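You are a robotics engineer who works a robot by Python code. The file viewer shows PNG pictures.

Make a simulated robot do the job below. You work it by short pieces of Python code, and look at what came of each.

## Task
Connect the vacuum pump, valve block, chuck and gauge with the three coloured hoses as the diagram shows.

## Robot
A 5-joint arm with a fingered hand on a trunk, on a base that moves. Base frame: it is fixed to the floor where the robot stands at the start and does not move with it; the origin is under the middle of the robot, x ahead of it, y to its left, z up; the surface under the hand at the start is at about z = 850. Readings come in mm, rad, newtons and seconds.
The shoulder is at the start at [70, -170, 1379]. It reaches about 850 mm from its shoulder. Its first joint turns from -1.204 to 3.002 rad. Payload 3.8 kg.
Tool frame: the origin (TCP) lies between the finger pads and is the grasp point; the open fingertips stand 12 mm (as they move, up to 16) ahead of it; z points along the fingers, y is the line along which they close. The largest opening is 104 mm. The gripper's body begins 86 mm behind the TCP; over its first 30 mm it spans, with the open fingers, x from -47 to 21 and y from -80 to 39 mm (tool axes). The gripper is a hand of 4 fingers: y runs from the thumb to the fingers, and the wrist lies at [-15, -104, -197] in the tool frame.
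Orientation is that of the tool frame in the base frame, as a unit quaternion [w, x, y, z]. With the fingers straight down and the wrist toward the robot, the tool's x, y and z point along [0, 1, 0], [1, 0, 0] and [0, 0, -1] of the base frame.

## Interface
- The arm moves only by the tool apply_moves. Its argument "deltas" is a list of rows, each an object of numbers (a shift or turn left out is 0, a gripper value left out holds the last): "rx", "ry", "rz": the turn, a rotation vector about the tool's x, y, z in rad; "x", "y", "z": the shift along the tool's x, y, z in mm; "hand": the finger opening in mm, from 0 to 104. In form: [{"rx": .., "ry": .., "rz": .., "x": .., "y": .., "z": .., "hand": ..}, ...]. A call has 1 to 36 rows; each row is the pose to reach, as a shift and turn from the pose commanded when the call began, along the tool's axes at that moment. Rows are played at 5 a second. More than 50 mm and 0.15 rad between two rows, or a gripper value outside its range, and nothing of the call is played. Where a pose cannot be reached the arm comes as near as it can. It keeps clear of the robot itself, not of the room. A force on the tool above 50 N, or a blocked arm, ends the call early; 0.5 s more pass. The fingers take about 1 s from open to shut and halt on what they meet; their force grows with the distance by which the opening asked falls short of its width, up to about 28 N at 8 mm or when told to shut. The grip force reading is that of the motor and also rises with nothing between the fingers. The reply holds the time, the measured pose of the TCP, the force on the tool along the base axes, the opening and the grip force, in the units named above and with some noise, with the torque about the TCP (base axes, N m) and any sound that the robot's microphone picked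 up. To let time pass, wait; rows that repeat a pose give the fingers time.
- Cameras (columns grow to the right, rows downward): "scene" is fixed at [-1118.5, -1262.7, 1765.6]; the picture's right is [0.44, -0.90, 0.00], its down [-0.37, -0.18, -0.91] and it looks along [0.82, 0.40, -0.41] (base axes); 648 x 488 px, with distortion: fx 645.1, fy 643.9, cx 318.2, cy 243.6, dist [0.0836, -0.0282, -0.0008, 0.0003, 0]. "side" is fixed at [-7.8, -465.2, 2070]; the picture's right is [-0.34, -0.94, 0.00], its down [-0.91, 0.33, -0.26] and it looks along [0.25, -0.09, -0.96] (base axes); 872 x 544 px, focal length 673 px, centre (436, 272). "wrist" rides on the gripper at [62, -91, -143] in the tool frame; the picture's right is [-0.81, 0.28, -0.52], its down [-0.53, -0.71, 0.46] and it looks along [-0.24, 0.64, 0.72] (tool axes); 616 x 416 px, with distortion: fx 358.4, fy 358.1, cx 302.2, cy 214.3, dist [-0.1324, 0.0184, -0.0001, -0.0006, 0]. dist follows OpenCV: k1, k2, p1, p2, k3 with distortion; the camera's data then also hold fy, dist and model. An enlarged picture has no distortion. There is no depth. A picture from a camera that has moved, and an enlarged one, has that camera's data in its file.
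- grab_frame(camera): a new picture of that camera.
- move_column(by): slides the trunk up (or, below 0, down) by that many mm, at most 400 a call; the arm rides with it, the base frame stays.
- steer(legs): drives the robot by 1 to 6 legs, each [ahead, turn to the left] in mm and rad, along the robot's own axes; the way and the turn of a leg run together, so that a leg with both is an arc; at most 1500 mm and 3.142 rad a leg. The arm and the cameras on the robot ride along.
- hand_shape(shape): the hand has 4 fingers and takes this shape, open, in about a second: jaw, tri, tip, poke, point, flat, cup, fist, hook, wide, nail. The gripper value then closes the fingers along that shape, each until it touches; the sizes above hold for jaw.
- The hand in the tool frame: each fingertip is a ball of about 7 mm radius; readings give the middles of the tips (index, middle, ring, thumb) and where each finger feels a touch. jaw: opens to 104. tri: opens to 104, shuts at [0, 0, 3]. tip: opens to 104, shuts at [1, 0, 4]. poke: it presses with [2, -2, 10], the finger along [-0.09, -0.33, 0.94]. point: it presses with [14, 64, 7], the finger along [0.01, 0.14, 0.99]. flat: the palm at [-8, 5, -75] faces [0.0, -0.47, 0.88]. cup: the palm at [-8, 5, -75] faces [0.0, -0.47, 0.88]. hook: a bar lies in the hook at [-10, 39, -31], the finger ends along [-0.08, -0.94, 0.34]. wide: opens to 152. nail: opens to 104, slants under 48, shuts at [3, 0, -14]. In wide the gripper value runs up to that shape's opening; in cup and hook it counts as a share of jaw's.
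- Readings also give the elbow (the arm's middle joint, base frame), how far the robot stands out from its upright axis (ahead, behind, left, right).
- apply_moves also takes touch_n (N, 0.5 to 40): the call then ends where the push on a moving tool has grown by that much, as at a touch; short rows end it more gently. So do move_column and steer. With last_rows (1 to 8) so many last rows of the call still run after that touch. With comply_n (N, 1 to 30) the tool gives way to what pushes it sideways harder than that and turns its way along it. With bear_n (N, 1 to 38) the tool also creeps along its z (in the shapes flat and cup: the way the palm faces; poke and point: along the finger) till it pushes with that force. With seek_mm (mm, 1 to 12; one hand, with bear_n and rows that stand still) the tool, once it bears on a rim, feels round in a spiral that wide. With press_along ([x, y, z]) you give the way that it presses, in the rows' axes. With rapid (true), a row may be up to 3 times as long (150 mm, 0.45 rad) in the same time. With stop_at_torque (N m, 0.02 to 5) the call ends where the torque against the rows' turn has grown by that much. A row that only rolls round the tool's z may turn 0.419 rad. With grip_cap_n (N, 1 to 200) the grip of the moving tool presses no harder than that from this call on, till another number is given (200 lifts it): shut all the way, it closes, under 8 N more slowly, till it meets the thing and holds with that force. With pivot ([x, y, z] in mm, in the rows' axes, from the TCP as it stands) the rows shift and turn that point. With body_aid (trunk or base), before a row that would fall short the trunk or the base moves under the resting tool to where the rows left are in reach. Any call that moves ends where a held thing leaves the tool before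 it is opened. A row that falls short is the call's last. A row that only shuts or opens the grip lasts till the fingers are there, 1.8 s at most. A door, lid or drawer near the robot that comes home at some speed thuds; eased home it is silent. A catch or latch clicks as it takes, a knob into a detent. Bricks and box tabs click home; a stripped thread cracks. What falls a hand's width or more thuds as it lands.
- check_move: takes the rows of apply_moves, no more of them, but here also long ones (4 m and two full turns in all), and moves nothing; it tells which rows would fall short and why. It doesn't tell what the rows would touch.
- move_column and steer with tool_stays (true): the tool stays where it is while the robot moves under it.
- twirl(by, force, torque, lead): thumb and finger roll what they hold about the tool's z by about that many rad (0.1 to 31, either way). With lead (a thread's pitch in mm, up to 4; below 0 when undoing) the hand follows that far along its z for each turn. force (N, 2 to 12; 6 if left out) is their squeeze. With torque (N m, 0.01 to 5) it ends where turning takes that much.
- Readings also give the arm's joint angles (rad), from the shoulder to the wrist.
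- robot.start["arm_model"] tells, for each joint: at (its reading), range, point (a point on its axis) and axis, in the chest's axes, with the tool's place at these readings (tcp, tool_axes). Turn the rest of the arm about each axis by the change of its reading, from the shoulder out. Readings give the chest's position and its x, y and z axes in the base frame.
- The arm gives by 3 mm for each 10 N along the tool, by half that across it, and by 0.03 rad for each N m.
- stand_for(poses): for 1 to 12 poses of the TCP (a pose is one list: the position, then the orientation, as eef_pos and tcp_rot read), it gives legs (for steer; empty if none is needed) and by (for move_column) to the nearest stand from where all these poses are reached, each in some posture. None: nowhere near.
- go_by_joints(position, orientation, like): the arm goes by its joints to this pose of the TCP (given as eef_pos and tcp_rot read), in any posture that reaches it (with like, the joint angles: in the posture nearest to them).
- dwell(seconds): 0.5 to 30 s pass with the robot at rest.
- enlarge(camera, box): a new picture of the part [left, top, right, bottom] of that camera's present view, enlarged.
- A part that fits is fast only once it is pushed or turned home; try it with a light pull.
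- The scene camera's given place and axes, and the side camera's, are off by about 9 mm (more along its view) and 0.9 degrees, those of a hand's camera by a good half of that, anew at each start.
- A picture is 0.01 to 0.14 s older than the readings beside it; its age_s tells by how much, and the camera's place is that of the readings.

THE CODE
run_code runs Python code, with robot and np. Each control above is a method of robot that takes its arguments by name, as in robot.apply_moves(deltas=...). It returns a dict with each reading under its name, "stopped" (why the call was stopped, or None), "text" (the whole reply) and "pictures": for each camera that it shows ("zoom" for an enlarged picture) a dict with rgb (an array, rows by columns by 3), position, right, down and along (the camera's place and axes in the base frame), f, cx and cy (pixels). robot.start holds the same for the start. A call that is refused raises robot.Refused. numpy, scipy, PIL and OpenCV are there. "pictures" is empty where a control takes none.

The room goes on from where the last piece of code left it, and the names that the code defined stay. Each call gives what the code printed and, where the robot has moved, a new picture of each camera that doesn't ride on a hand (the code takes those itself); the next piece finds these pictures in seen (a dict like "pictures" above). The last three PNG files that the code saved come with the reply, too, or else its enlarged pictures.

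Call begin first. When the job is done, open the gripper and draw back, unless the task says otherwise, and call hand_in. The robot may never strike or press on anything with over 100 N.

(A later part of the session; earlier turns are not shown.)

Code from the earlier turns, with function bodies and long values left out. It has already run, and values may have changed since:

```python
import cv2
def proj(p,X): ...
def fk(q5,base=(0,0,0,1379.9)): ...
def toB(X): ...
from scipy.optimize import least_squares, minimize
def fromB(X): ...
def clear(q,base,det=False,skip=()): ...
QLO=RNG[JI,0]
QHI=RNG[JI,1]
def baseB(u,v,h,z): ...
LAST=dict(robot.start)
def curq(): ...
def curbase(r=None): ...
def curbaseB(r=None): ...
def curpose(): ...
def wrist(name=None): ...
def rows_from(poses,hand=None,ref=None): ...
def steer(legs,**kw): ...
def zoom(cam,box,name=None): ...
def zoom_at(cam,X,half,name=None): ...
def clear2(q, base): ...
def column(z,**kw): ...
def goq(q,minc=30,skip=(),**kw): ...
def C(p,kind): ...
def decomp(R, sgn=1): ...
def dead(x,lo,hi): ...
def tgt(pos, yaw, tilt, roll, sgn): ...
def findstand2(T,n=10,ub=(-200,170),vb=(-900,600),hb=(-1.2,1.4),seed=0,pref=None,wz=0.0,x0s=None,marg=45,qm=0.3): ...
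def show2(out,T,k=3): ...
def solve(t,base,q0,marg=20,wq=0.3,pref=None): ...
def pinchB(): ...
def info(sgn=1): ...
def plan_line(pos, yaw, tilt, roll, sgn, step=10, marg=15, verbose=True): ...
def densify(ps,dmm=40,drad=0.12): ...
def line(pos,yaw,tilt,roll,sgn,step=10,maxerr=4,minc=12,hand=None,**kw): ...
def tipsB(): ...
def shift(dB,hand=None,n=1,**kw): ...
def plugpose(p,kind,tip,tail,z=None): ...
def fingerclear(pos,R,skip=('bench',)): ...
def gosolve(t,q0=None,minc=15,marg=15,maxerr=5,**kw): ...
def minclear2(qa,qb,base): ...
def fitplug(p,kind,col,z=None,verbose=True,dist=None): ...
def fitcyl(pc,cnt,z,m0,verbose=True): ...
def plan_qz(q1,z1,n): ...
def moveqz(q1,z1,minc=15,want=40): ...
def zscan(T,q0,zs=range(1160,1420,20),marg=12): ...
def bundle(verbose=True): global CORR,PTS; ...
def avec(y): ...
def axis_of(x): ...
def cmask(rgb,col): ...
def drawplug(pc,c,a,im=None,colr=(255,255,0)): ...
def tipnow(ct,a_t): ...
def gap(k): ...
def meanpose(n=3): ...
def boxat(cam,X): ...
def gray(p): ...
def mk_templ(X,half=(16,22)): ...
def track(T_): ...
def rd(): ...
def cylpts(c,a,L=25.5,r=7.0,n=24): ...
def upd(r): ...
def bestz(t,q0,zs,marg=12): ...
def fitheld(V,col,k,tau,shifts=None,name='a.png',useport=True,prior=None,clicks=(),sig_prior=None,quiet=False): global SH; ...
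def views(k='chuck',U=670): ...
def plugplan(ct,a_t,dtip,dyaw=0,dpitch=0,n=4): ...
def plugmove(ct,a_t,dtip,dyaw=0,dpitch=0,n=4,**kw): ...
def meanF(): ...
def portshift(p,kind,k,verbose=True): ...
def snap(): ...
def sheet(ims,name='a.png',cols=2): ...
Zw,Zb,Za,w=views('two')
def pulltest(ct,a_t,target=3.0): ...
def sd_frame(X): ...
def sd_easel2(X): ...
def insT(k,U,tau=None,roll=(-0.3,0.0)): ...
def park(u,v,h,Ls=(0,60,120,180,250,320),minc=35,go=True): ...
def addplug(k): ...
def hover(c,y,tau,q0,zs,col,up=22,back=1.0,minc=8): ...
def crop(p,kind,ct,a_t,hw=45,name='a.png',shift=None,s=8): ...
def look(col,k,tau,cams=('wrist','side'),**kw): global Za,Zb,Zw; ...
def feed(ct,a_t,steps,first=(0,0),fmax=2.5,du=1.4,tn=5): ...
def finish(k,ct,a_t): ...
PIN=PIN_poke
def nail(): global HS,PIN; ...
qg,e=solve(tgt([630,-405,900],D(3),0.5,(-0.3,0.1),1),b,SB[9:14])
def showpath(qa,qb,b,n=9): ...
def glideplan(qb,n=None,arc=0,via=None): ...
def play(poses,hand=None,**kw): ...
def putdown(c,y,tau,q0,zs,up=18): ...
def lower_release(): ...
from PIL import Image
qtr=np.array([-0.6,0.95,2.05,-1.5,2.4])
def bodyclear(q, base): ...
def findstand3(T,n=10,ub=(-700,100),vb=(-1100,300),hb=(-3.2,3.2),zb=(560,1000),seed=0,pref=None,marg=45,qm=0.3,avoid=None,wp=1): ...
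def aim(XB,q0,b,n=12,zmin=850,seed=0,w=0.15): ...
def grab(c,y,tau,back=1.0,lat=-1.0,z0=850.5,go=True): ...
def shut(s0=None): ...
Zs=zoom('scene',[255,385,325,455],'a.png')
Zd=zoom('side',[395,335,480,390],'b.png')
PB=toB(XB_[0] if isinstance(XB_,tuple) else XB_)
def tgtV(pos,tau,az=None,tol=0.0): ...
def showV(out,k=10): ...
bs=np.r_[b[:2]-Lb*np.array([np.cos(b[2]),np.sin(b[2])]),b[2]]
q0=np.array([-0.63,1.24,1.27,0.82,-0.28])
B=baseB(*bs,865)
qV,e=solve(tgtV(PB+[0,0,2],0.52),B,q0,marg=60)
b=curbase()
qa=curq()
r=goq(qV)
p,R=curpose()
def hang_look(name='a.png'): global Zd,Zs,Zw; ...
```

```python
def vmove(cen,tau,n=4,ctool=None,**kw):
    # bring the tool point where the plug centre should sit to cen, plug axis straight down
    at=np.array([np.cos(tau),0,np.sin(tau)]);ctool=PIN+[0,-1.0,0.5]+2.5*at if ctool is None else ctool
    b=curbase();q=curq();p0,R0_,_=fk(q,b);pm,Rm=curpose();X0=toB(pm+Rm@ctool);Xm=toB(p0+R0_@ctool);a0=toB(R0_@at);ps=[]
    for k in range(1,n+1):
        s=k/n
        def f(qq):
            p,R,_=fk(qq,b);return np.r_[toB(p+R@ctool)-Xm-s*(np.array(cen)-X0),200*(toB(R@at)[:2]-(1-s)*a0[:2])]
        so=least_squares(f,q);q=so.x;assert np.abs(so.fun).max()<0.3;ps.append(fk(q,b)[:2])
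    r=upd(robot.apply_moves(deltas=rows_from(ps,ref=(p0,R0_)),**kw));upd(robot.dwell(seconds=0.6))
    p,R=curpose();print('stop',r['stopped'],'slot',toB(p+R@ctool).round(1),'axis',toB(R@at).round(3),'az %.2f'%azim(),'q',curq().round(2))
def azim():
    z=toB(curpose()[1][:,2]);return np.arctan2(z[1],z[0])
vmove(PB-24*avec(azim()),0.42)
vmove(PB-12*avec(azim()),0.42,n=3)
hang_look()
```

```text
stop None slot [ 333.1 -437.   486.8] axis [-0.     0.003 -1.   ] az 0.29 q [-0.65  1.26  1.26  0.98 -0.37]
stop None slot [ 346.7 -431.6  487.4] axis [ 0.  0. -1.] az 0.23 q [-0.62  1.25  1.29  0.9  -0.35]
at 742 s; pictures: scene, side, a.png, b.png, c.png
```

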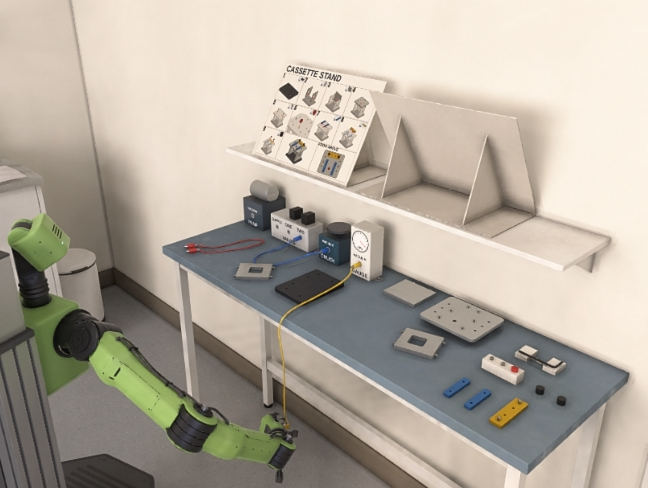

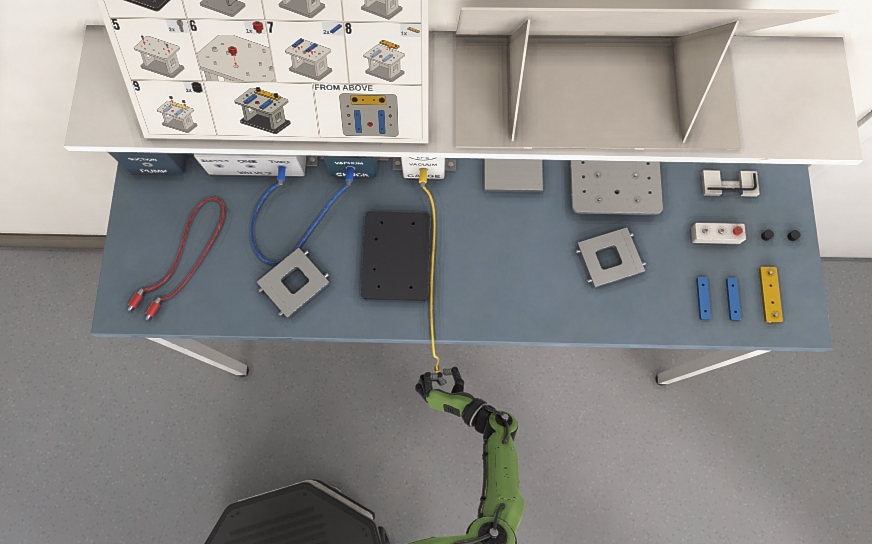

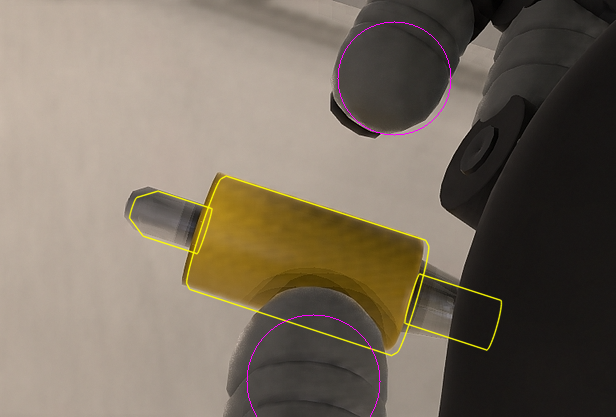

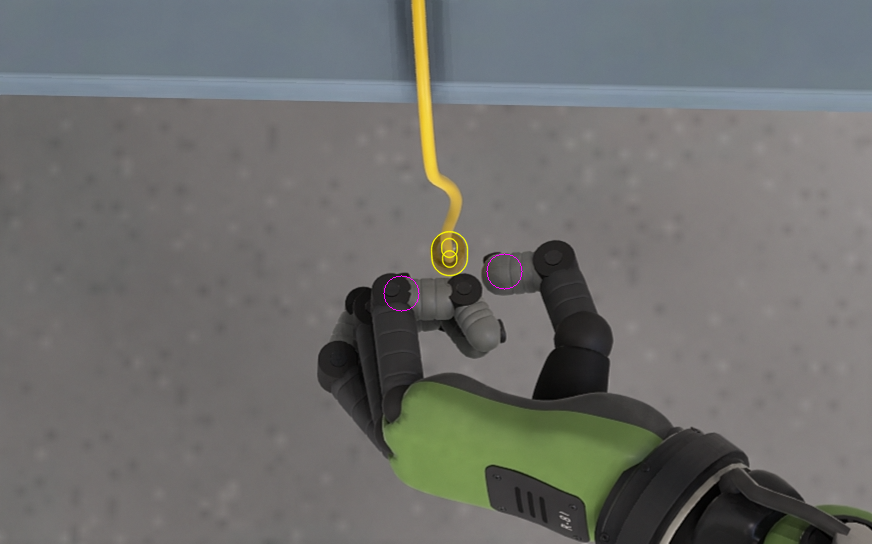

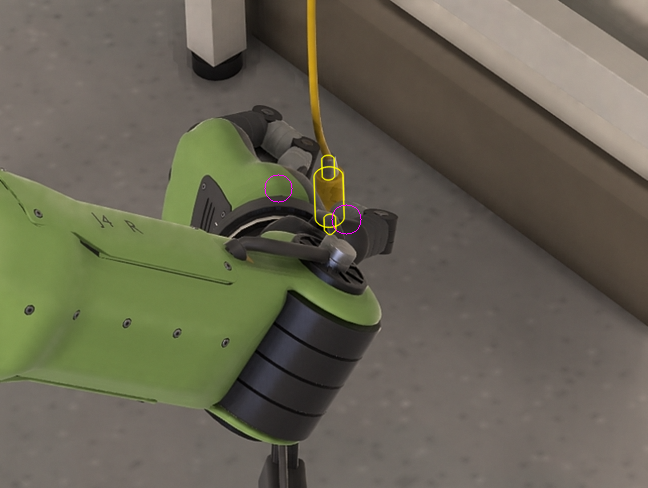

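```python
vmove(PB-14*avec(azim()),0.24,n=5)
upd(robot.apply_moves(deltas=[{'hand':22}]*2));print(LAST['gripper_width'],LAST['fingertips'])
vmove(PB-7*avec(azim()),0.24,n=3)
hang_look()
```

```text
stop None slot [ 343.6 -432.6  486.7] axis [ 0.003 -0.005 -1.   ] az 0.24 q [-0.54  1.13  1.21  1.02 -0.52]
21.2 [[3.4, 18.5, -14.1], [-9.3, -4.2, -46.5], [-25.4, -7.1, -54.7], [2.4, -17.0, -15.1]]
stop None slot [ 349.9 -431.6  487.1] axis [-0.002 -0.    -1.   ] az 0.22 q [-0.53  1.13  1.22  0.99 -0.51]
at 746 s; pictures: scene, side, a.png, b.png, c.png
```

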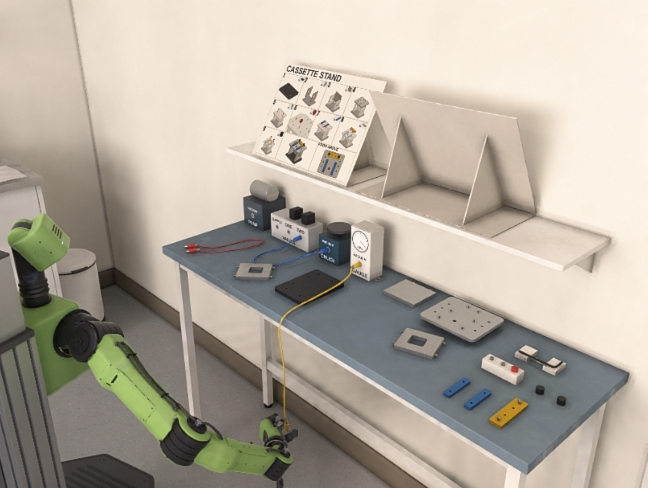

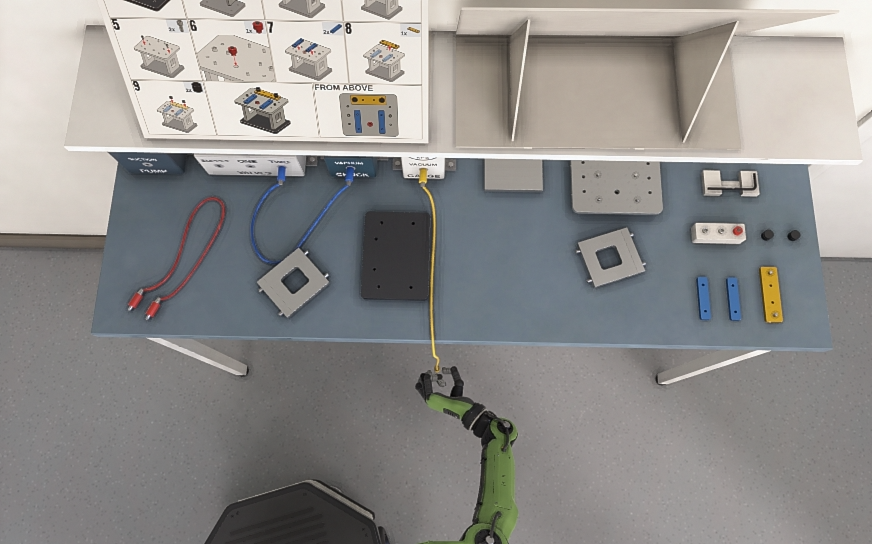

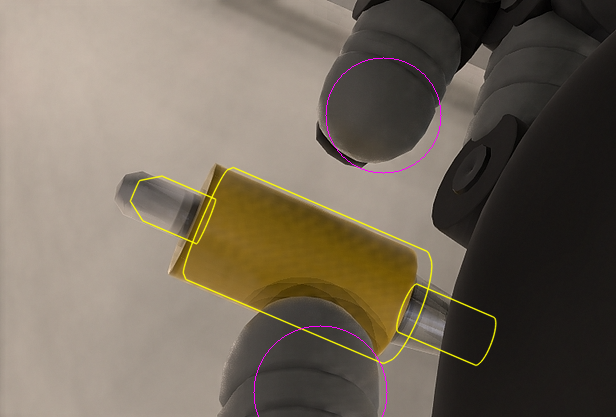

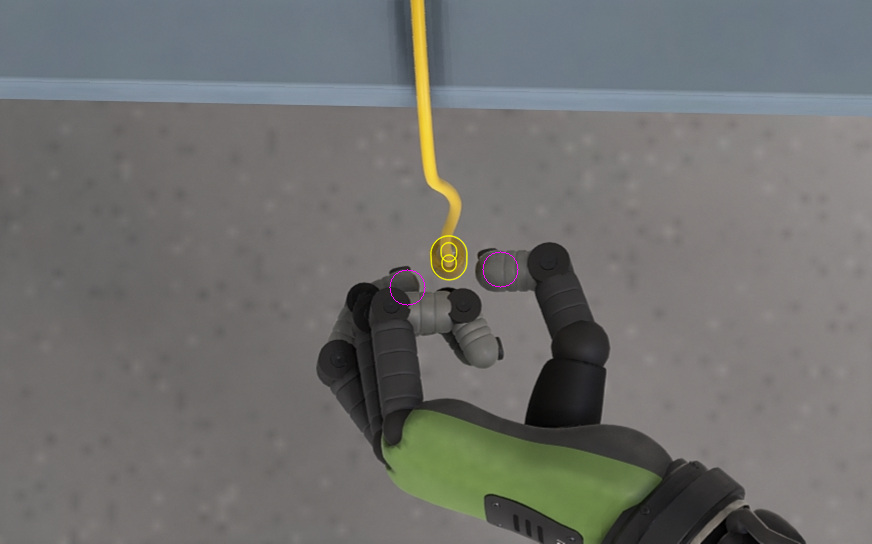

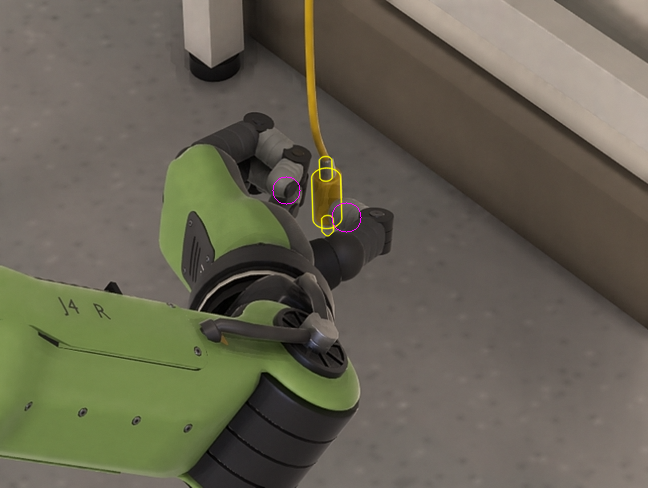

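```python
vmove(PB+[0,0,-1.0],0.24,n=4)
hang_look()
ct,a_t,dd=fitheld([(Zw,'wrist')],'yellow','one',0.24,useport=False,name='d.png')
Image.open('a.png').save('a.png');Image.open('b.png').save('b.png')
```

```text
stop None slot [ 357.5 -427.4  486.2] axis [-0.002  0.    -1.   ] az 0.19 q [-0.52  1.12  1.24  0.93 -0.5 ]
centre tool [  3.93  -0.63 -12.69] axis tool [ 0.983 -0.042  0.181] tau 0.182 | yaw 1665.5 pitch -85.8 deg tip-port [-324.52 -359.54 -430.42]
at 749 s; pictures: scene, side, d.png, a.png, b.png
```

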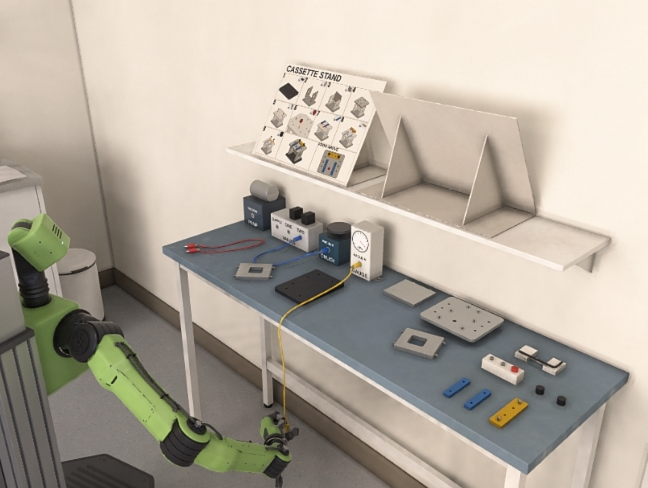

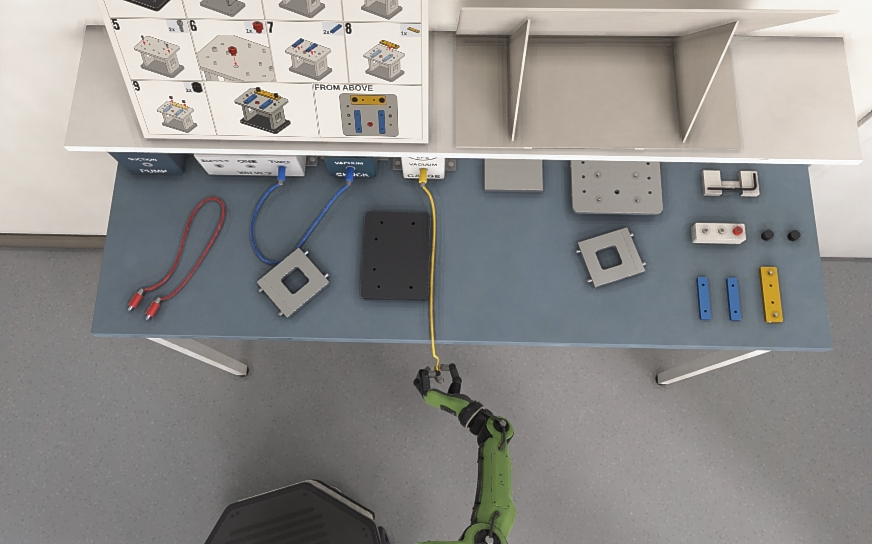

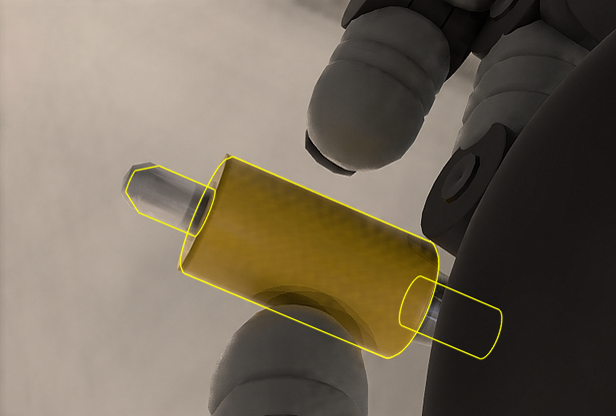

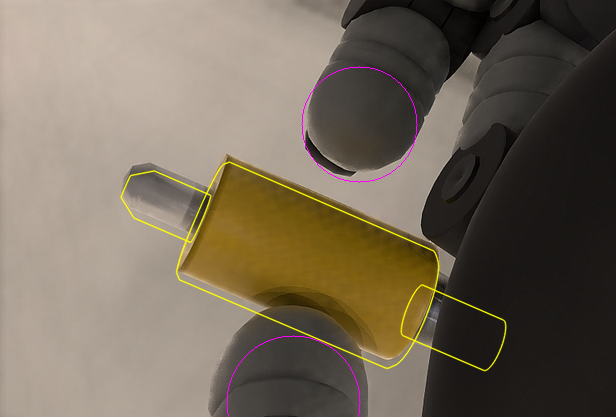

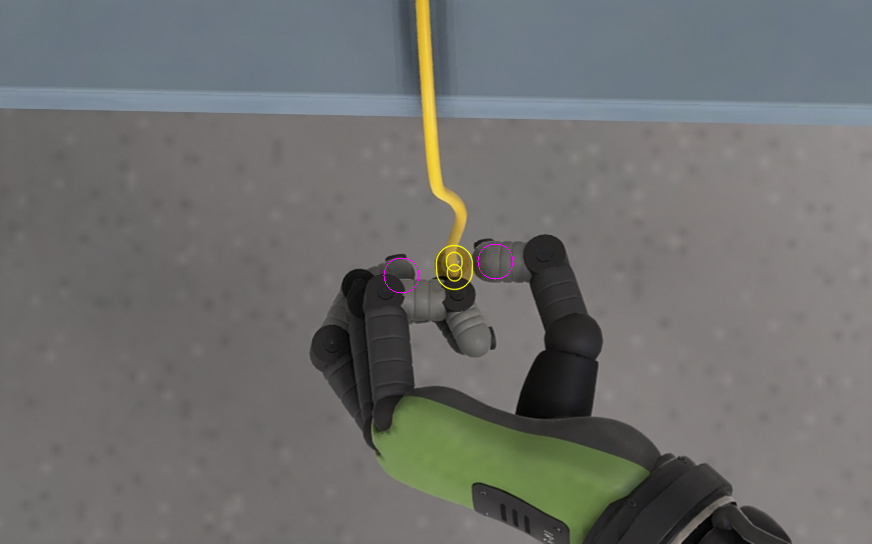

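```python
upd(robot.apply_moves(deltas=[{'hand':h} for h in (18,16,14,12,10,8,6,4,2,0)],grip_cap_n=10));upd(robot.dwell(seconds=0.8));info();print(LAST['fingertips'],LAST['touch']);s0=snap()
for cap in (16,24):
    upd(robot.apply_moves(deltas=[{'hand':0}]*4,grip_cap_n=cap));upd(robot.dwell(seconds=0.7))
info();print(LAST['fingertips'],LAST['touch']);s1=snap()
hang_look();sheet([s0,s1],'a.png');Image.open('b.png').save('b.png')
ct,a_t,dd=fitheld([(Zw,'wrist')],'yellow','one',0.24,useport=False,name='d.png')
```

```text
t 756.2 stop None pinch [ 356.9 -426.5  488.9] ytr [-2.955 -1.329 -0.001] F [ 0.1 -0.7 -0.7] w 9.6 g 10.0 q [-0.52  1.12  1.24  0.93 -0.5 ] z 865.6 clr 214
[[2.9, 10.9, -14.0], [-8.0, -3.8, -58.7], [-25.4, -4.8, -64.7], [2.8, -12.3, -16.7]] [[3.3, 6.9, -12.7], None, None, [2.4, -5.6, -15.7]]
t 759.4 stop None pinch [ 356.9 -426.5  488.9] ytr [-2.955 -1.329 -0.001] F [ 0.1 -0.4 -0.6] w 7.7 g 24.3 q [-0.52  1.12  1.24  0.93 -0.5 ] z 865.6 clr 214
[[4.0, 10.1, -13.5], [-8.1, -2.5, -58.8], [-25.4, -4.3, -65.9], [1.7, -11.6, -16.0]] [[3.2, 6.2, -13.0], None, None, [2.9, -7.3, -14.3]]
centre tool [  3.94   2.44 -11.91] axis tool [ 0.981 -0.088  0.171] tau 0.173 | yaw 2402.4 pitch -83.6 deg tip-port [-324.35 -357.4  -430.43]
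at 759 s; pictures: scene, side, a.png, b.png, d.png
```

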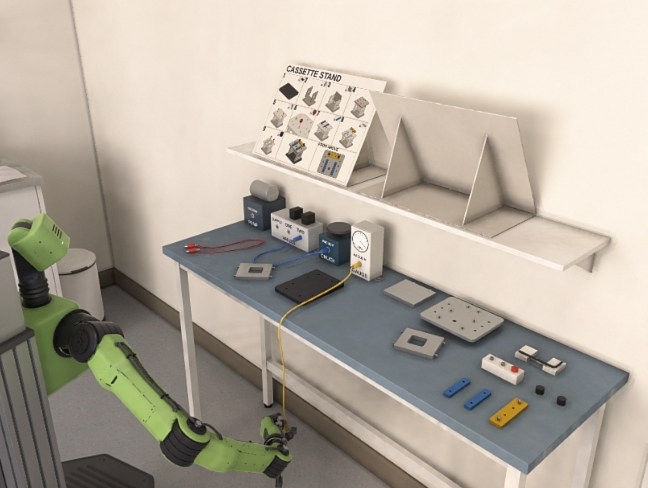

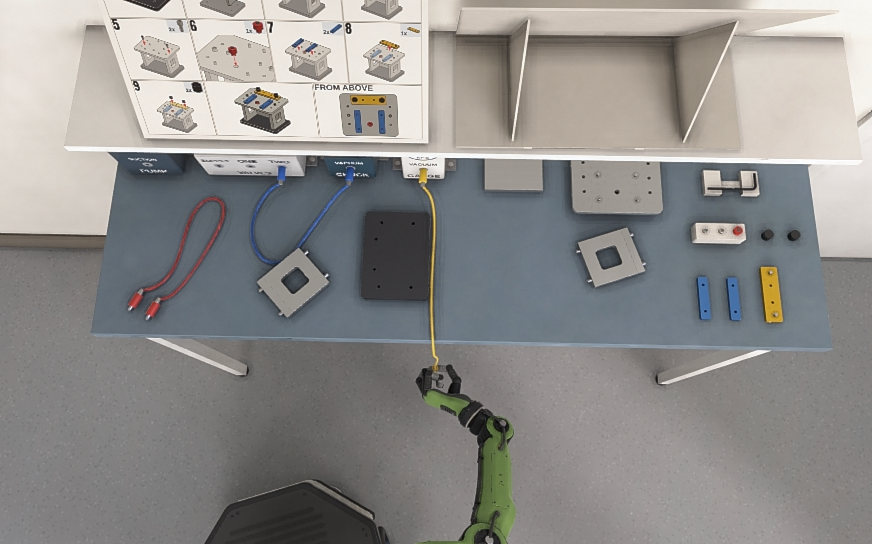

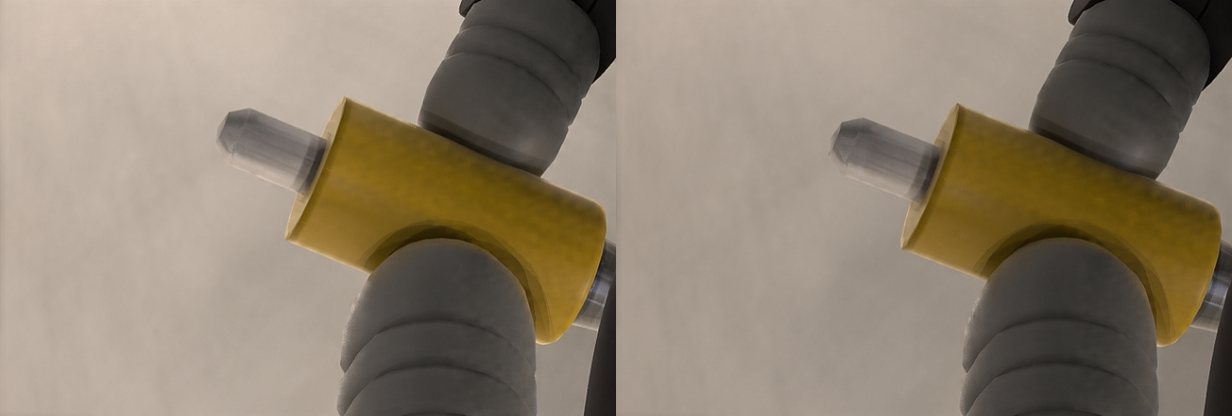

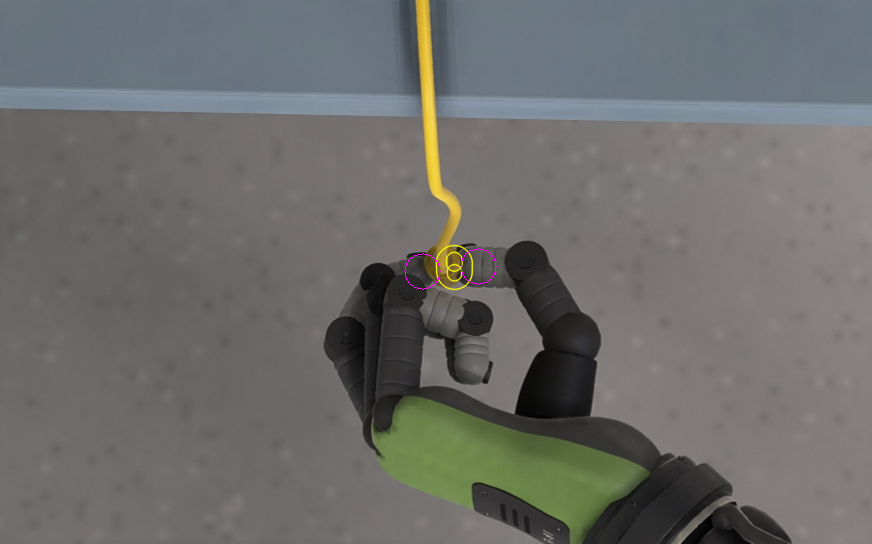

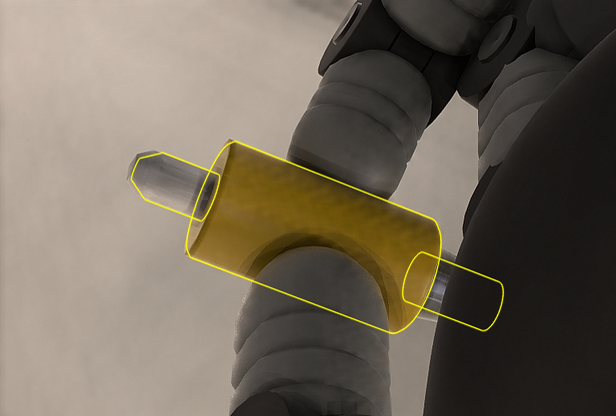

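```python
column(curbase()[3]+110);steer([[-120,0]]);print(pinchB().round(1),curbaseB())
b=curbase();print([(z,round(clear(curq(),(b[0],b[1],b[2],z)).min())) for z in range(980,1440,60)])
column(1200);s0=snap();column(1420);s1=snap();info();sheet([s0,s1])
b=curbase();qa=curq();at=np.array([np.cos(.18),0,np.sin(.18)])
for t in np.linspace(0,1,7):
    q=qa+(qtr-qa)*t;p,R,J=fk(q,b);print(toB(p+R@PIN).round(0),'axis',toB(R@at).round(2),'z',toB(R[:,2]).round(2),'clr',round(clear(q,b).min()))
```

```text
[ 241.7 -463.2  598.5] [-296.065 -107.763    0.303  975.7  ]
[(980, 192), (1040, 151), (1100, 124), (1160, 115), (1220, 109), (1280, 119), (1340, 152), (1400, 198)]
t 769.5 stop None pinch [ 242.1 -464.6 1041. ] ytr [-2.952 -1.328 -0.004] F [-0.1  0.3 -0.2] w 7.7 g 24.3 q [-0.51  1.12  1.23  0.94 -0.5 ] z 1419.6 clr 259
[ 242. -464. 1043.] axis [-0.06 -0.01 -1.  ] z [ 0.95  0.18 -0.24] clr 215
[ 248. -462.  998.] axis [-0.41  0.28 -0.87] z [ 0.8  -0.04 -0.6 ] clr 177
[ 240. -461.  968.] axis [-0.44  0.66 -0.61] z [ 0.53 -0.14 -0.83] clr 156
[ 223. -460.  952.] axis [-0.15  0.93 -0.34] z [ 0.29 -0.11 -0.95] clr 148
[ 201. -463.  949.] axis [ 0.33  0.93 -0.13] z [ 0.17 -0.   -0.98] clr 160
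[ 171. -472.  959.] axis [0.77 0.63 0.02] z [ 0.21  0.05 -0.98] clr 197
[ 131. -487.  983.] axis [0.98 0.14 0.17] z [ 0.35 -0.03 -0.94] clr 257
at 770 s; pictures: scene, side, a.png
```

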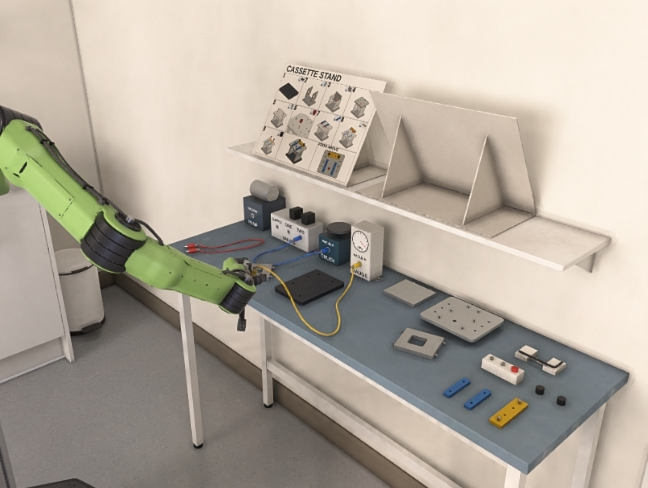

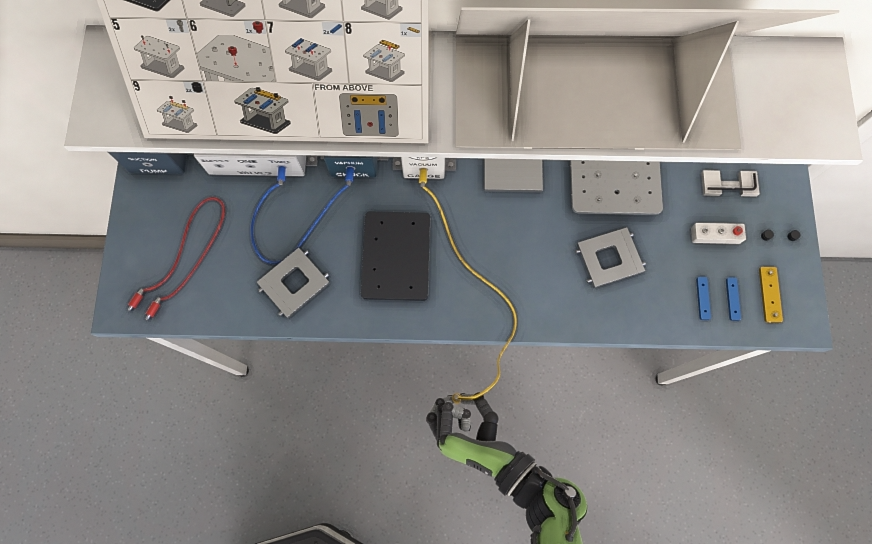

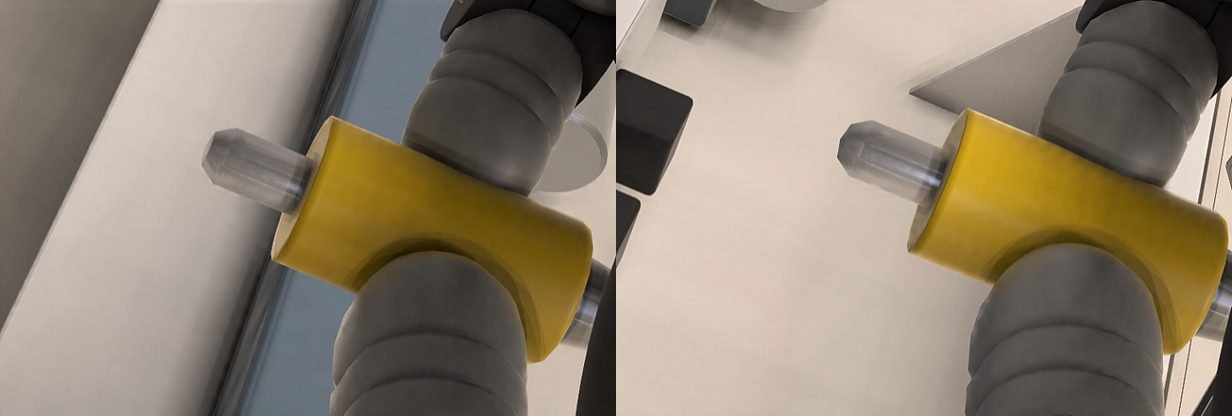

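```python
goq(qtr);info();sheet([snap()])
res=[]
for h in (0.2,0.4,0.6,0.8,1.0):
  for u in (-20,60,110):
    for v in (100,200,300,400,480):
        best=None
        for z in (1260,1320,1380,1440):
            B=baseB(u,v,h,z);q,e=solve(insT('one',666,0.5,(-0.25,0.08)),B,qg);c=clear2(q,B).min();m=np.minimum(q-QLO,QHI-q).min()
            if e<0.5 and (best is None or min(c,40)+30*min(m,0.5)>best[0]): best=(min(c,40)+30*min(m,0.5),z,q,c,decomp(fk(q,B)[1])[2])
        if best: print(h,u,v,best[1],best[2].round(2),'clr %.0f roll %.2f'%best[3:])
```

```text
t 777.3 stop None pinch [ 130.1 -484.2  983.7] ytr [ 0.118  0.348 -0.074] F [ 0.4 -1.1  0.1] w 7.7 g 24.6 q [-0.6   0.95  2.06 -1.51  2.4 ] z 1419.8 clr 302
0.2 60 400 1260 [ 0.17  0.79  1.49 -1.36  1.91] clr 15 roll -0.06
0.2 60 480 1260 [ 0.18  0.88  1.29 -1.16  1.88] clr 20 roll -0.15
0.2 110 400 1260 [-0.04  0.88  1.69 -1.42  2.06] clr 19 roll -0.12
0.2 110 480 1320 [-0.03  0.88  1.32 -1.06  2.05] clr 20 roll -0.12
0.4 -20 400 1260 [ 0.2   0.91  1.19 -1.23  1.99] clr 21 roll -0.14
0.4 -20 480 1260 [ 0.25  0.97  0.91 -0.99  1.92] clr 17 roll -0.20
0.4 60 300 1260 [-0.08  0.9   1.73 -1.59  2.22] clr 19 roll -0.12
0.4 60 400 1320 [-0.16  0.95  1.39 -1.21  2.27] clr 20 roll -0.16
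0.4 60 480 1380 [-0.01  0.89  0.88 -0.78  2.16] clr 19 roll -0.11
0.4 110 300 1320 [-0.28  0.88  1.76 -1.47  2.39] clr 15 roll -0.06
0.4 110 400 1320 [-0.39  1.03  1.57 -1.28  2.47] clr 17 roll -0.20
0.4 110 480 1380 [-0.29  0.95  1.13 -0.87  2.38] clr 21 roll -0.14
0.6 -20 200 1260 [ 0.05  0.87  1.56 -1.65  2.25] clr 17 roll -0.09
0.6 -20 300 1320 [-0.06  0.92  1.27 -1.32  2.31] clr 20 roll -0.15
0.6 -20 400 1380 [ 0.06  0.9   0.72 -0.82  2.24] clr 19 roll -0.12
0.6 60 200 1320 [-0.23  0.85  1.73 -1.63  2.48] clr 15 roll -0.06
0.6 60 300 1380 [-0.33  0.89  1.42 -1.27  2.55] clr 18 roll -0.10
0.6 60 400 1380 [-0.4   0.97  1.18 -1.04  2.57] clr 17 roll -0.20
0.6 60 480 1380 [-0.34  0.99  0.87 -0.78  2.52] clr 16 roll -0.23
0.6 110 200 1320 [-0.39  0.88  1.9  -1.69  2.6 ] clr 16 roll -0.07
0.6 110 300 1380 [-0.52  0.93  1.59 -1.33  2.7 ] clr 18 roll -0.11
0.6 110 400 1440 [-0.47  0.88  1.12 -0.86  2.66] clr 15 roll -0.06
0.6 110 480 1440 [-0.37  0.89  0.76 -0.58  2.58] clr 18 roll -0.10
0.8 -20 100 1320 [-0.05  0.82  1.5  -1.66  2.48] clr 15 roll -0.06
0.8 -20 200 1380 [-0.17  0.86  1.23 -1.34  2.54] clr 20 roll -0.12
0.8 -20 300 1440 [-0.1   0.83  0.72 -0.86  2.5 ] clr 16 roll -0.08
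0.8 60 100 1320 [-0.28  0.83  1.79 -1.82  2.63] clr 17 roll -0.10
0.8 60 200 1380 [-0.44  0.88  1.54 -1.51  2.73] clr 19 roll -0.16
0.8 60 300 1440 [-0.47  0.85  1.16 -1.08  2.76] clr 20 roll -0.13
0.8 60 400 1440 [-0.46  0.88  0.82 -0.77  2.74] clr 19 roll -0.17
0.8 110 100 1320 [-0.41  0.83  1.96 -1.89  2.73] clr 17 roll -0.09
0.8 110 200 1380 [-0.59  0.88  1.71 -1.57  2.85] clr 20 roll -0.15
0.8 110 300 1440 [-0.65  0.86  1.34 -1.13  2.91] clr 18 roll -0.11
0.8 110 400 1440 [-0.69  0.89  1.06 -0.85  2.92] clr 20 roll -0.15
0.8 110 480 1440 [-0.57  0.87  0.62 -0.5   2.83] clr 21 roll -0.15
1.0 -20 100 1380 [-0.23  0.85  1.27 -1.54  2.67] clr 17 roll -0.21
1.0 -20 200 1440 [-0.27  0.82  0.9  -1.14  2.71] clr 18 roll -0.19
1.0 -20 300 1440 [-0.27  0.85  0.57 -0.83  2.69] clr 16 roll -0.23
1.0 60 100 1380 [-0.45  0.83  1.57 -1.72  2.82] clr 16 roll -0.23
1.0 60 200 1440 [-0.54  0.81  1.27 -1.33  2.9 ] clr 17 roll -0.21
1.0 110 100 1380 [-0.57  0.8   1.74 -1.78  2.92] clr 17 roll -0.20
at 777 s; pictures: scene, side, a.png
```

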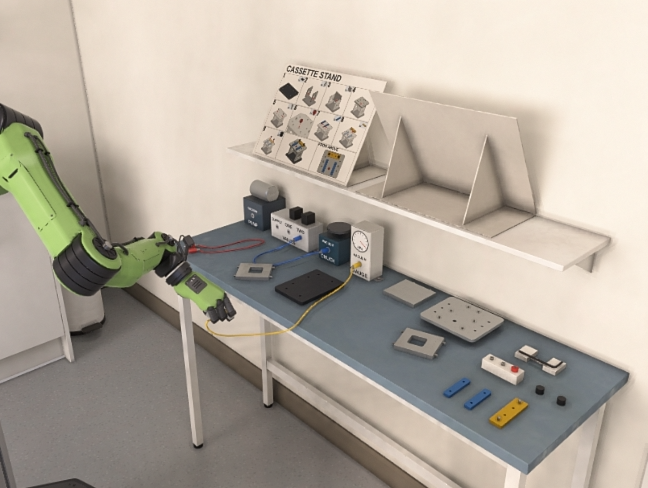

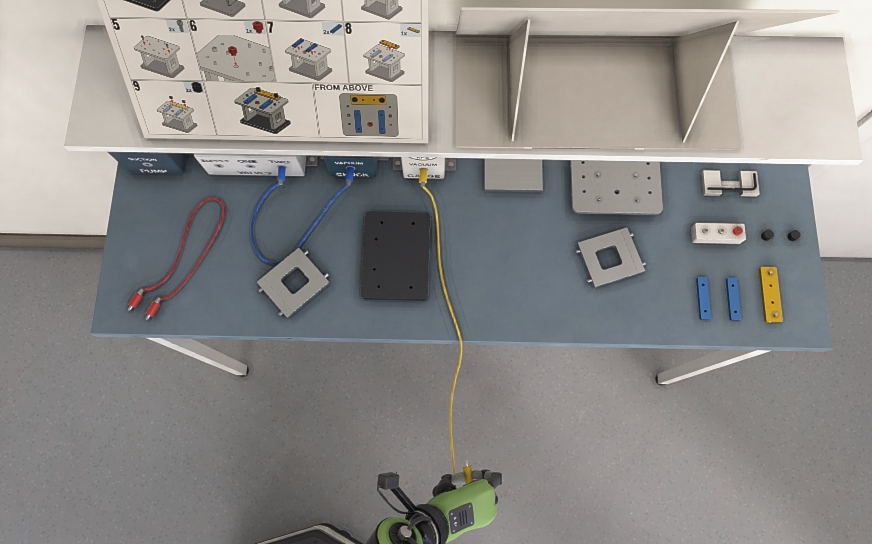

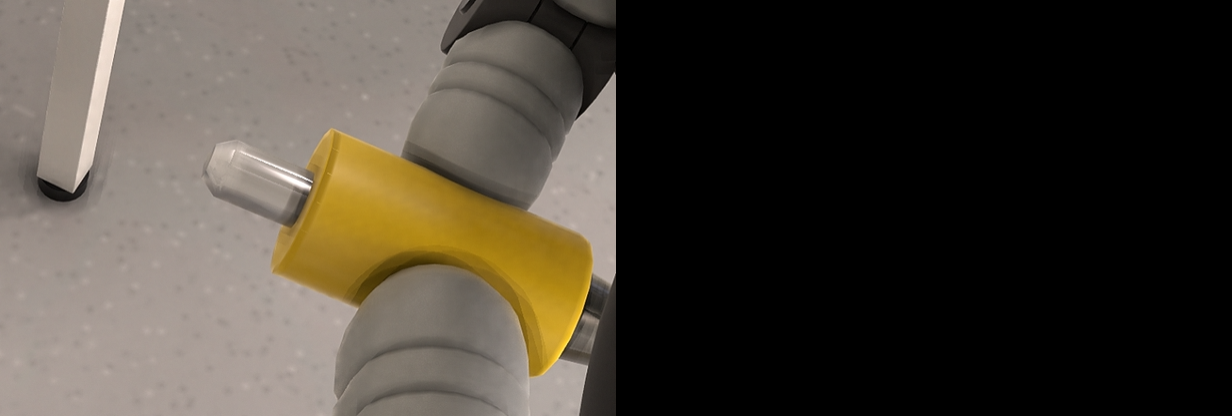

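```python
b=curbaseB();print(b)
for S1 in ([60,225,0.75],[60,250,0.65],[40,280,0.6]):
    print(S1)
    for z in (1260,1300,1340,1380,1420):
        B=baseB(*S1,z);q,e=solve(tgt([470,-22,858],(-0.5,1.0),0.5,0,1),B,qtr);q1,e1=solve(insT('one',666,0.5,(-0.25,0.08)),B,qg);q2,e2=solve(insT('one',635,0.5,(-0.25,0.08)),B,q1)
        print('  ',z,'level',q.round(2),'e %.1f yaw %.2f'%(e,decomp(fk(q,B)[1])[0]),clear(q,B,det=True)['easel2'],'| ins',q1.round(2),'e %.1f %.1f roll %.2f'%(e1,e2,decomp(fk(q1,B)[1])[2]),{k:v for k,v in clear(q1,B,det=True).items() if v[0]<30})
```

```text
[-293.968 -107.916    0.303 1419.8  ]
[60, 225, 0.75]
   1260 level [-0.85  0.88  2.32 -1.97  2.97] e 21.9 yaw 0.01 (32, 12) | ins [-0.5   1.07  1.8  -1.81  2.71] e 23.1 23.7 roll -0.37 {'bench': (9, 14), 'pump': (17, 21), 'motor': (16, 21), 'valve': (5, 10), 'knobs': (27, 12), 'plug_two': (24, 12)}
   1300 level [-0.84  0.83  2.21 -1.82  2.97] e 17.9 yaw -0.01 (25, 12) | ins [-0.49  1.01  1.72 -1.7   2.71] e 11.0 11.7 roll -0.31 {'bench': (18, 14), 'pump': (28, 21), 'motor': (15, 21), 'valve': (7, 10), 'knobs': (26, 12), 'plug_two': (18, 11)}
   1340 level [-0.78  0.75  2.08 -1.74  2.97] e 19.0 yaw -0.09 (19, 12) | ins [-0.46  0.95  1.63 -1.6   2.69] e 0.5 0.3 roll -0.24 {'bench': (27, 14), 'motor': (15, 21), 'valve': (8, 10), 'knobs': (26, 12), 'plug_two': (14, 11)}
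   1380 level [-0.69  0.66  1.93 -1.7   2.97] e 20.9 yaw -0.21 (17, 12) | ins [-0.42  0.88  1.52 -1.45  2.69] e 0.0 0.0 roll -0.15 {'bracket': (22, 21), 'motor': (21, 21), 'valve': (8, 10), 'knobs': (26, 12), 'plug_two': (12, 11)}
   1420 level [-0.59  0.58  1.76 -1.65  2.97] e 24.4 yaw -0.31 (16, 12) | ins [-0.39  0.82  1.4  -1.28  2.69] e 0.4 0.0 roll -0.05 {'bracket': (14, 21), 'valve': (8, 10), 'knobs': (28, 12), 'plug_two': (10, 12)}
[60, 250, 0.65]
   1260 level [-0.8   0.9   2.3  -1.93  2.97] e 15.7 yaw -0.07 (26, 12) | ins [-0.4   1.05  1.79 -1.76  2.59] e 13.1 15.5 roll -0.32 {'bench': (17, 14), 'pump': (25, 21), 'motor': (12, 21), 'valve': (6, 10), 'knobs': (26, 12), 'plug_two': (20, 11)}
   1300 level [-0.78  0.84  2.19 -1.81  2.97] e 9.1 yaw -0.11 (19, 12) | ins [-0.4   1.    1.71 -1.65  2.58] e 1.5 3.6 roll -0.26 {'bench': (25, 14), 'motor': (15, 21), 'valve': (8, 10), 'knobs': (26, 12), 'plug_two': (14, 11)}
   1340 level [-0.68  0.73  2.04 -1.79  2.97] e 10.9 yaw -0.25 (17, 12) | ins [-0.37  0.93  1.62 -1.52  2.59] e 0.1 0.0 roll -0.17 {'bracket': (24, 21), 'motor': (19, 21), 'valve': (8, 10), 'knobs': (26, 12), 'plug_two': (12, 11)}
   1380 level [-0.58  0.63  1.87 -1.76  2.97] e 15.1 yaw -0.38 (18, 12) | ins [-0.34  0.86  1.5  -1.37  2.59] e 0.3 0.0 roll -0.08 {'bracket': (16, 21), 'motor': (28, 21), 'valve': (8, 10), 'knobs': (27, 12), 'plug_two': (11, 11)}
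   1420 level [-0.49  0.56  1.7  -1.7   2.97] e 20.4 yaw -0.47 (20, 12) | ins [-0.3   0.8   1.37 -1.21  2.58] e 0.7 0.0 roll 0.00 {'bracket': (11, 21), 'valve': (9, 10), 'plug_two': (7, 12)}
[40, 280, 0.6]
   1260 level [-0.8   0.97  2.23 -1.83  2.97] e 18.3 yaw -0.06 (26, 12) | ins [-0.31  1.05  1.69 -1.65  2.48] e 9.5 13.4 roll -0.30 {'bench': (20, 14), 'pump': (28, 21), 'motor': (12, 21), 'valve': (6, 10), 'knobs': (25, 12), 'plug_two': (18, 11)}
   1300 level [-0.81  0.93  2.13 -1.68  2.97] e 6.2 yaw -0.06 (18, 12) | ins [-0.3   0.99  1.61 -1.55  2.48] e 0.5 1.6 roll -0.24 {'bench': (27, 14), 'motor': (15, 21), 'valve': (8, 10), 'knobs': (26, 12), 'plug_two': (13, 11)}
   1340 level [-0.64  0.77  1.97 -1.73  2.97] e 1.6 yaw -0.29 (18, 12) | ins [-0.27  0.92  1.5  -1.42  2.48] e 0.0 0.0 roll -0.15 {'bracket': (22, 21), 'motor': (20, 21), 'valve': (8, 10), 'knobs': (26, 12), 'plug_two': (12, 11)}
   1380 level [-0.5   0.65  1.78 -1.74  2.97] e 6.5 yaw -0.45 (22, 12) | ins [-0.24  0.86  1.38 -1.27  2.48] e 0.3 0.0 roll -0.07 {'bracket': (15, 21), 'motor': (29, 21), 'valve': (8, 10), 'knobs': (28, 12), 'plug_two': (11, 12)}
   1420 level [-0.44  0.6   1.63 -1.65  2.97] e 11.5 yaw -0.51 (22, 12) | ins [-0.19  0.79  1.23 -1.12  2.47] e 0.8 0.0 roll 0.01 {'bracket': (11, 21), 'valve': (9, 10), 'plug_two': (6, 12)}
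at 777 s; pictures: none, as the robot has not moved
```

```python
b=curbaseB()
for h in (0.303,0.755):
  for L in (0,100,200,300):
    S1=[b[0]+L*np.cos(h),b[1]+L*np.sin(h),h]
    for spot in ([400,-330],[420,-490],[520,-490]):
        rs=[]
        for z in (1200,1260,1320,1380,1420):
            B=baseB(*S1,z);q,e=solve(tgt(spot+[858],(-0.6,1.0),0.52,0,1),B,qtr);m=np.minimum(q-QLO,QHI-q).min()
            if e<0.5: rs.append((m,z,q,decomp(fk(q,B)[1])[0]))
        if rs:
            m,z,q,y=max(rs,key=lambda a:a[0]);print(h,L,spot,z,q.round(2),'margin %.2f yaw %.2f'%(m,y),len(rs))
```

```text
0.303 0 [400, -330] 1260 [ 0.27  0.49  1.48 -1.11  1.44] margin 0.89 yaw 0.64 5
0.303 0 [420, -490] 1260 [ 0.38  0.67  1.14 -1.05  1.69] margin 0.96 yaw 0.26 4
0.303 0 [520, -490] 1200 [ 0.92  0.61  0.49 -0.76  1.27] margin 0.45 yaw 0.42 1
0.303 100 [400, -330] 1380 [-0.06  0.52  1.43 -0.72  1.51] margin 0.92 yaw 0.75 5
0.303 100 [420, -490] 1380 [ 0.04  0.68  1.1  -0.69  1.82] margin 1.07 yaw 0.37 5
0.303 100 [520, -490] 1260 [ 0.42  0.69  1.04 -1.01  1.7 ] margin 1.00 yaw 0.21 3
0.303 200 [400, -330] 1420 [-0.35  0.59  1.48 -0.45  1.58] margin 0.81 yaw 0.88 5
0.303 200 [420, -490] 1420 [-0.28  0.76  1.15 -0.39  1.92] margin 0.87 yaw 0.53 3
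0.303 200 [520, -490] 1320 [ 0.07  0.76  1.25 -1.03  2.02] margin 0.98 yaw 0.09 5
0.303 300 [400, -330] 1200 [-0.53  0.94  2.43 -1.92  2.59] margin 0.08 yaw -0.04 1
0.303 300 [420, -490] 1320 [-0.84  1.17  1.8  -1.06  2.88] margin 0.13 yaw 0.05 1
0.303 300 [520, -490] 1420 [-0.23  0.77  1.07 -0.41  1.97] margin 0.92 yaw 0.43 3
0.755 0 [400, -330] 1420 [-0.19  0.78  0.98 -0.42  2.03] margin 0.95 yaw 0.77 3
0.755 0 [420, -490] 1380 [ 0.24  0.83  0.42 -0.84  2.41] margin 0.38 yaw -0.19 1
0.755 0 [520, -490] 1200 [ 0.62  1.02  0.42 -1.07  2.05] margin 0.38 yaw -0.18 1
0.755 100 [400, -330] 1380 [-0.53  0.91  1.41 -0.97  2.66] margin 0.34 yaw 0.30 1
0.755 100 [520, -490] 1200 [-0.86  1.41  0.63  0.36  2.81] margin 0.20 yaw 0.90 1
0.755 200 [400, -330] 1420 [-0.59  0.82  1.33 -1.06  2.9 ] margin 0.10 yaw -0.03 1
0.755 200 [420, -490] 1420 [-0.5   0.87  0.59 -0.25  2.71] margin 0.29 yaw 0.17 2
0.755 200 [520, -490] 1200 [-0.74  1.26  0.28  0.75  2.55] margin 0.25 yaw 1.00 1
0.755 300 [420, -490] 1420 [-0.57  0.83  0.43 -0.16  2.86] margin 0.14 yaw 0.00 1
0.755 300 [520, -490] 1260 [-0.67  1.1   0.17  0.62  2.59] margin 0.14 yaw 0.69 1
at 777 s; pictures: none, as the robot has not moved
```

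```python
b=curbaseB()
for spot in ([396,-330],[400,-265]):
  for z in (1180,1220,1260,1300):
    B=baseB(*b[:3],z);q,e=solve(tgt(spot+[858],(-0.6,1.0),0.53,0,1),B,np.array([0.27,0.49,1.48,-1.11,1.44]));d=clear(q,B,det=True)
    print(spot,z,q.round(2),'e %.1f yaw %.2f'%(e,decomp(fk(q,B)[1])[0]),d['plate'],d['easel2'],d['bench'],round(clear2(q,B).min()))
```

```text
[396, -330] 1180 [ 0.33  0.53  1.68 -1.39  1.5 ] e 0.0 yaw 0.54 (15, 11) (105, 14) (-2, 10) 31
[396, -330] 1220 [ 0.29  0.52  1.6  -1.25  1.49] e 0.0 yaw 0.59 (14, 11) (107, 14) (-2, 10) 31
[396, -330] 1260 [ 0.25  0.49  1.5  -1.11  1.46] e 0.0 yaw 0.63 (12, 11) (109, 14) (-2, 10) 31
[396, -330] 1300 [ 0.24  0.47  1.38 -0.95  1.42] e 0.0 yaw 0.68 (11, 11) (111, 14) (-2, 10) 31
[400, -265] 1180 [ 0.37  0.42  1.69 -1.36  1.32] e 0.0 yaw 0.72 (6, 11) (66, 14) (-2, 10) 31
[400, -265] 1220 [ 0.32  0.4   1.61 -1.22  1.31] e 0.0 yaw 0.76 (5, 11) (66, 10) (-2, 10) 31
[400, -265] 1260 [ 0.29  0.39  1.51 -1.08  1.29] e 0.0 yaw 0.79 (4, 11) (65, 10) (-2, 10) 31
[400, -265] 1300 [ 0.28  0.37  1.39 -0.94  1.27] e 0.0 yaw 0.82 (4, 11) (65, 11) (-2, 10) 31
at 777 s; pictures: none, as the robot has not moved
```

```python
B=baseB(*b[:3],1260);qL,e=solve(tgt([396,-330,858],(-0.6,1.0),0.53,0,1),B,np.array([0.25,0.49,1.5,-1.11,1.46]))
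goq(qL);info();column(curbase()[3]-(pinchB()[2]-895));info();w=wrist('a.png')
```

```text
t 780.2 stop None pinch [ 395.8 -333.6 1018.5] ytr [ 0.632  0.53  -0.005] F [-0.2 -0.3  0.1] w 7.7 g 23.8 q [ 0.25  0.5   1.5  -1.1   1.46] z 1419.8 clr 192
t 781.9 stop None pinch [ 394.6 -333.6  895.9] ytr [ 0.63   0.53  -0.004] F [ 0.1  0.  -0.7] w 7.7 g 24.0 q [ 0.25  0.5   1.5  -1.1   1.46] z 1297.2 clr 69
at 782 s; pictures: scene, side, a.png
```

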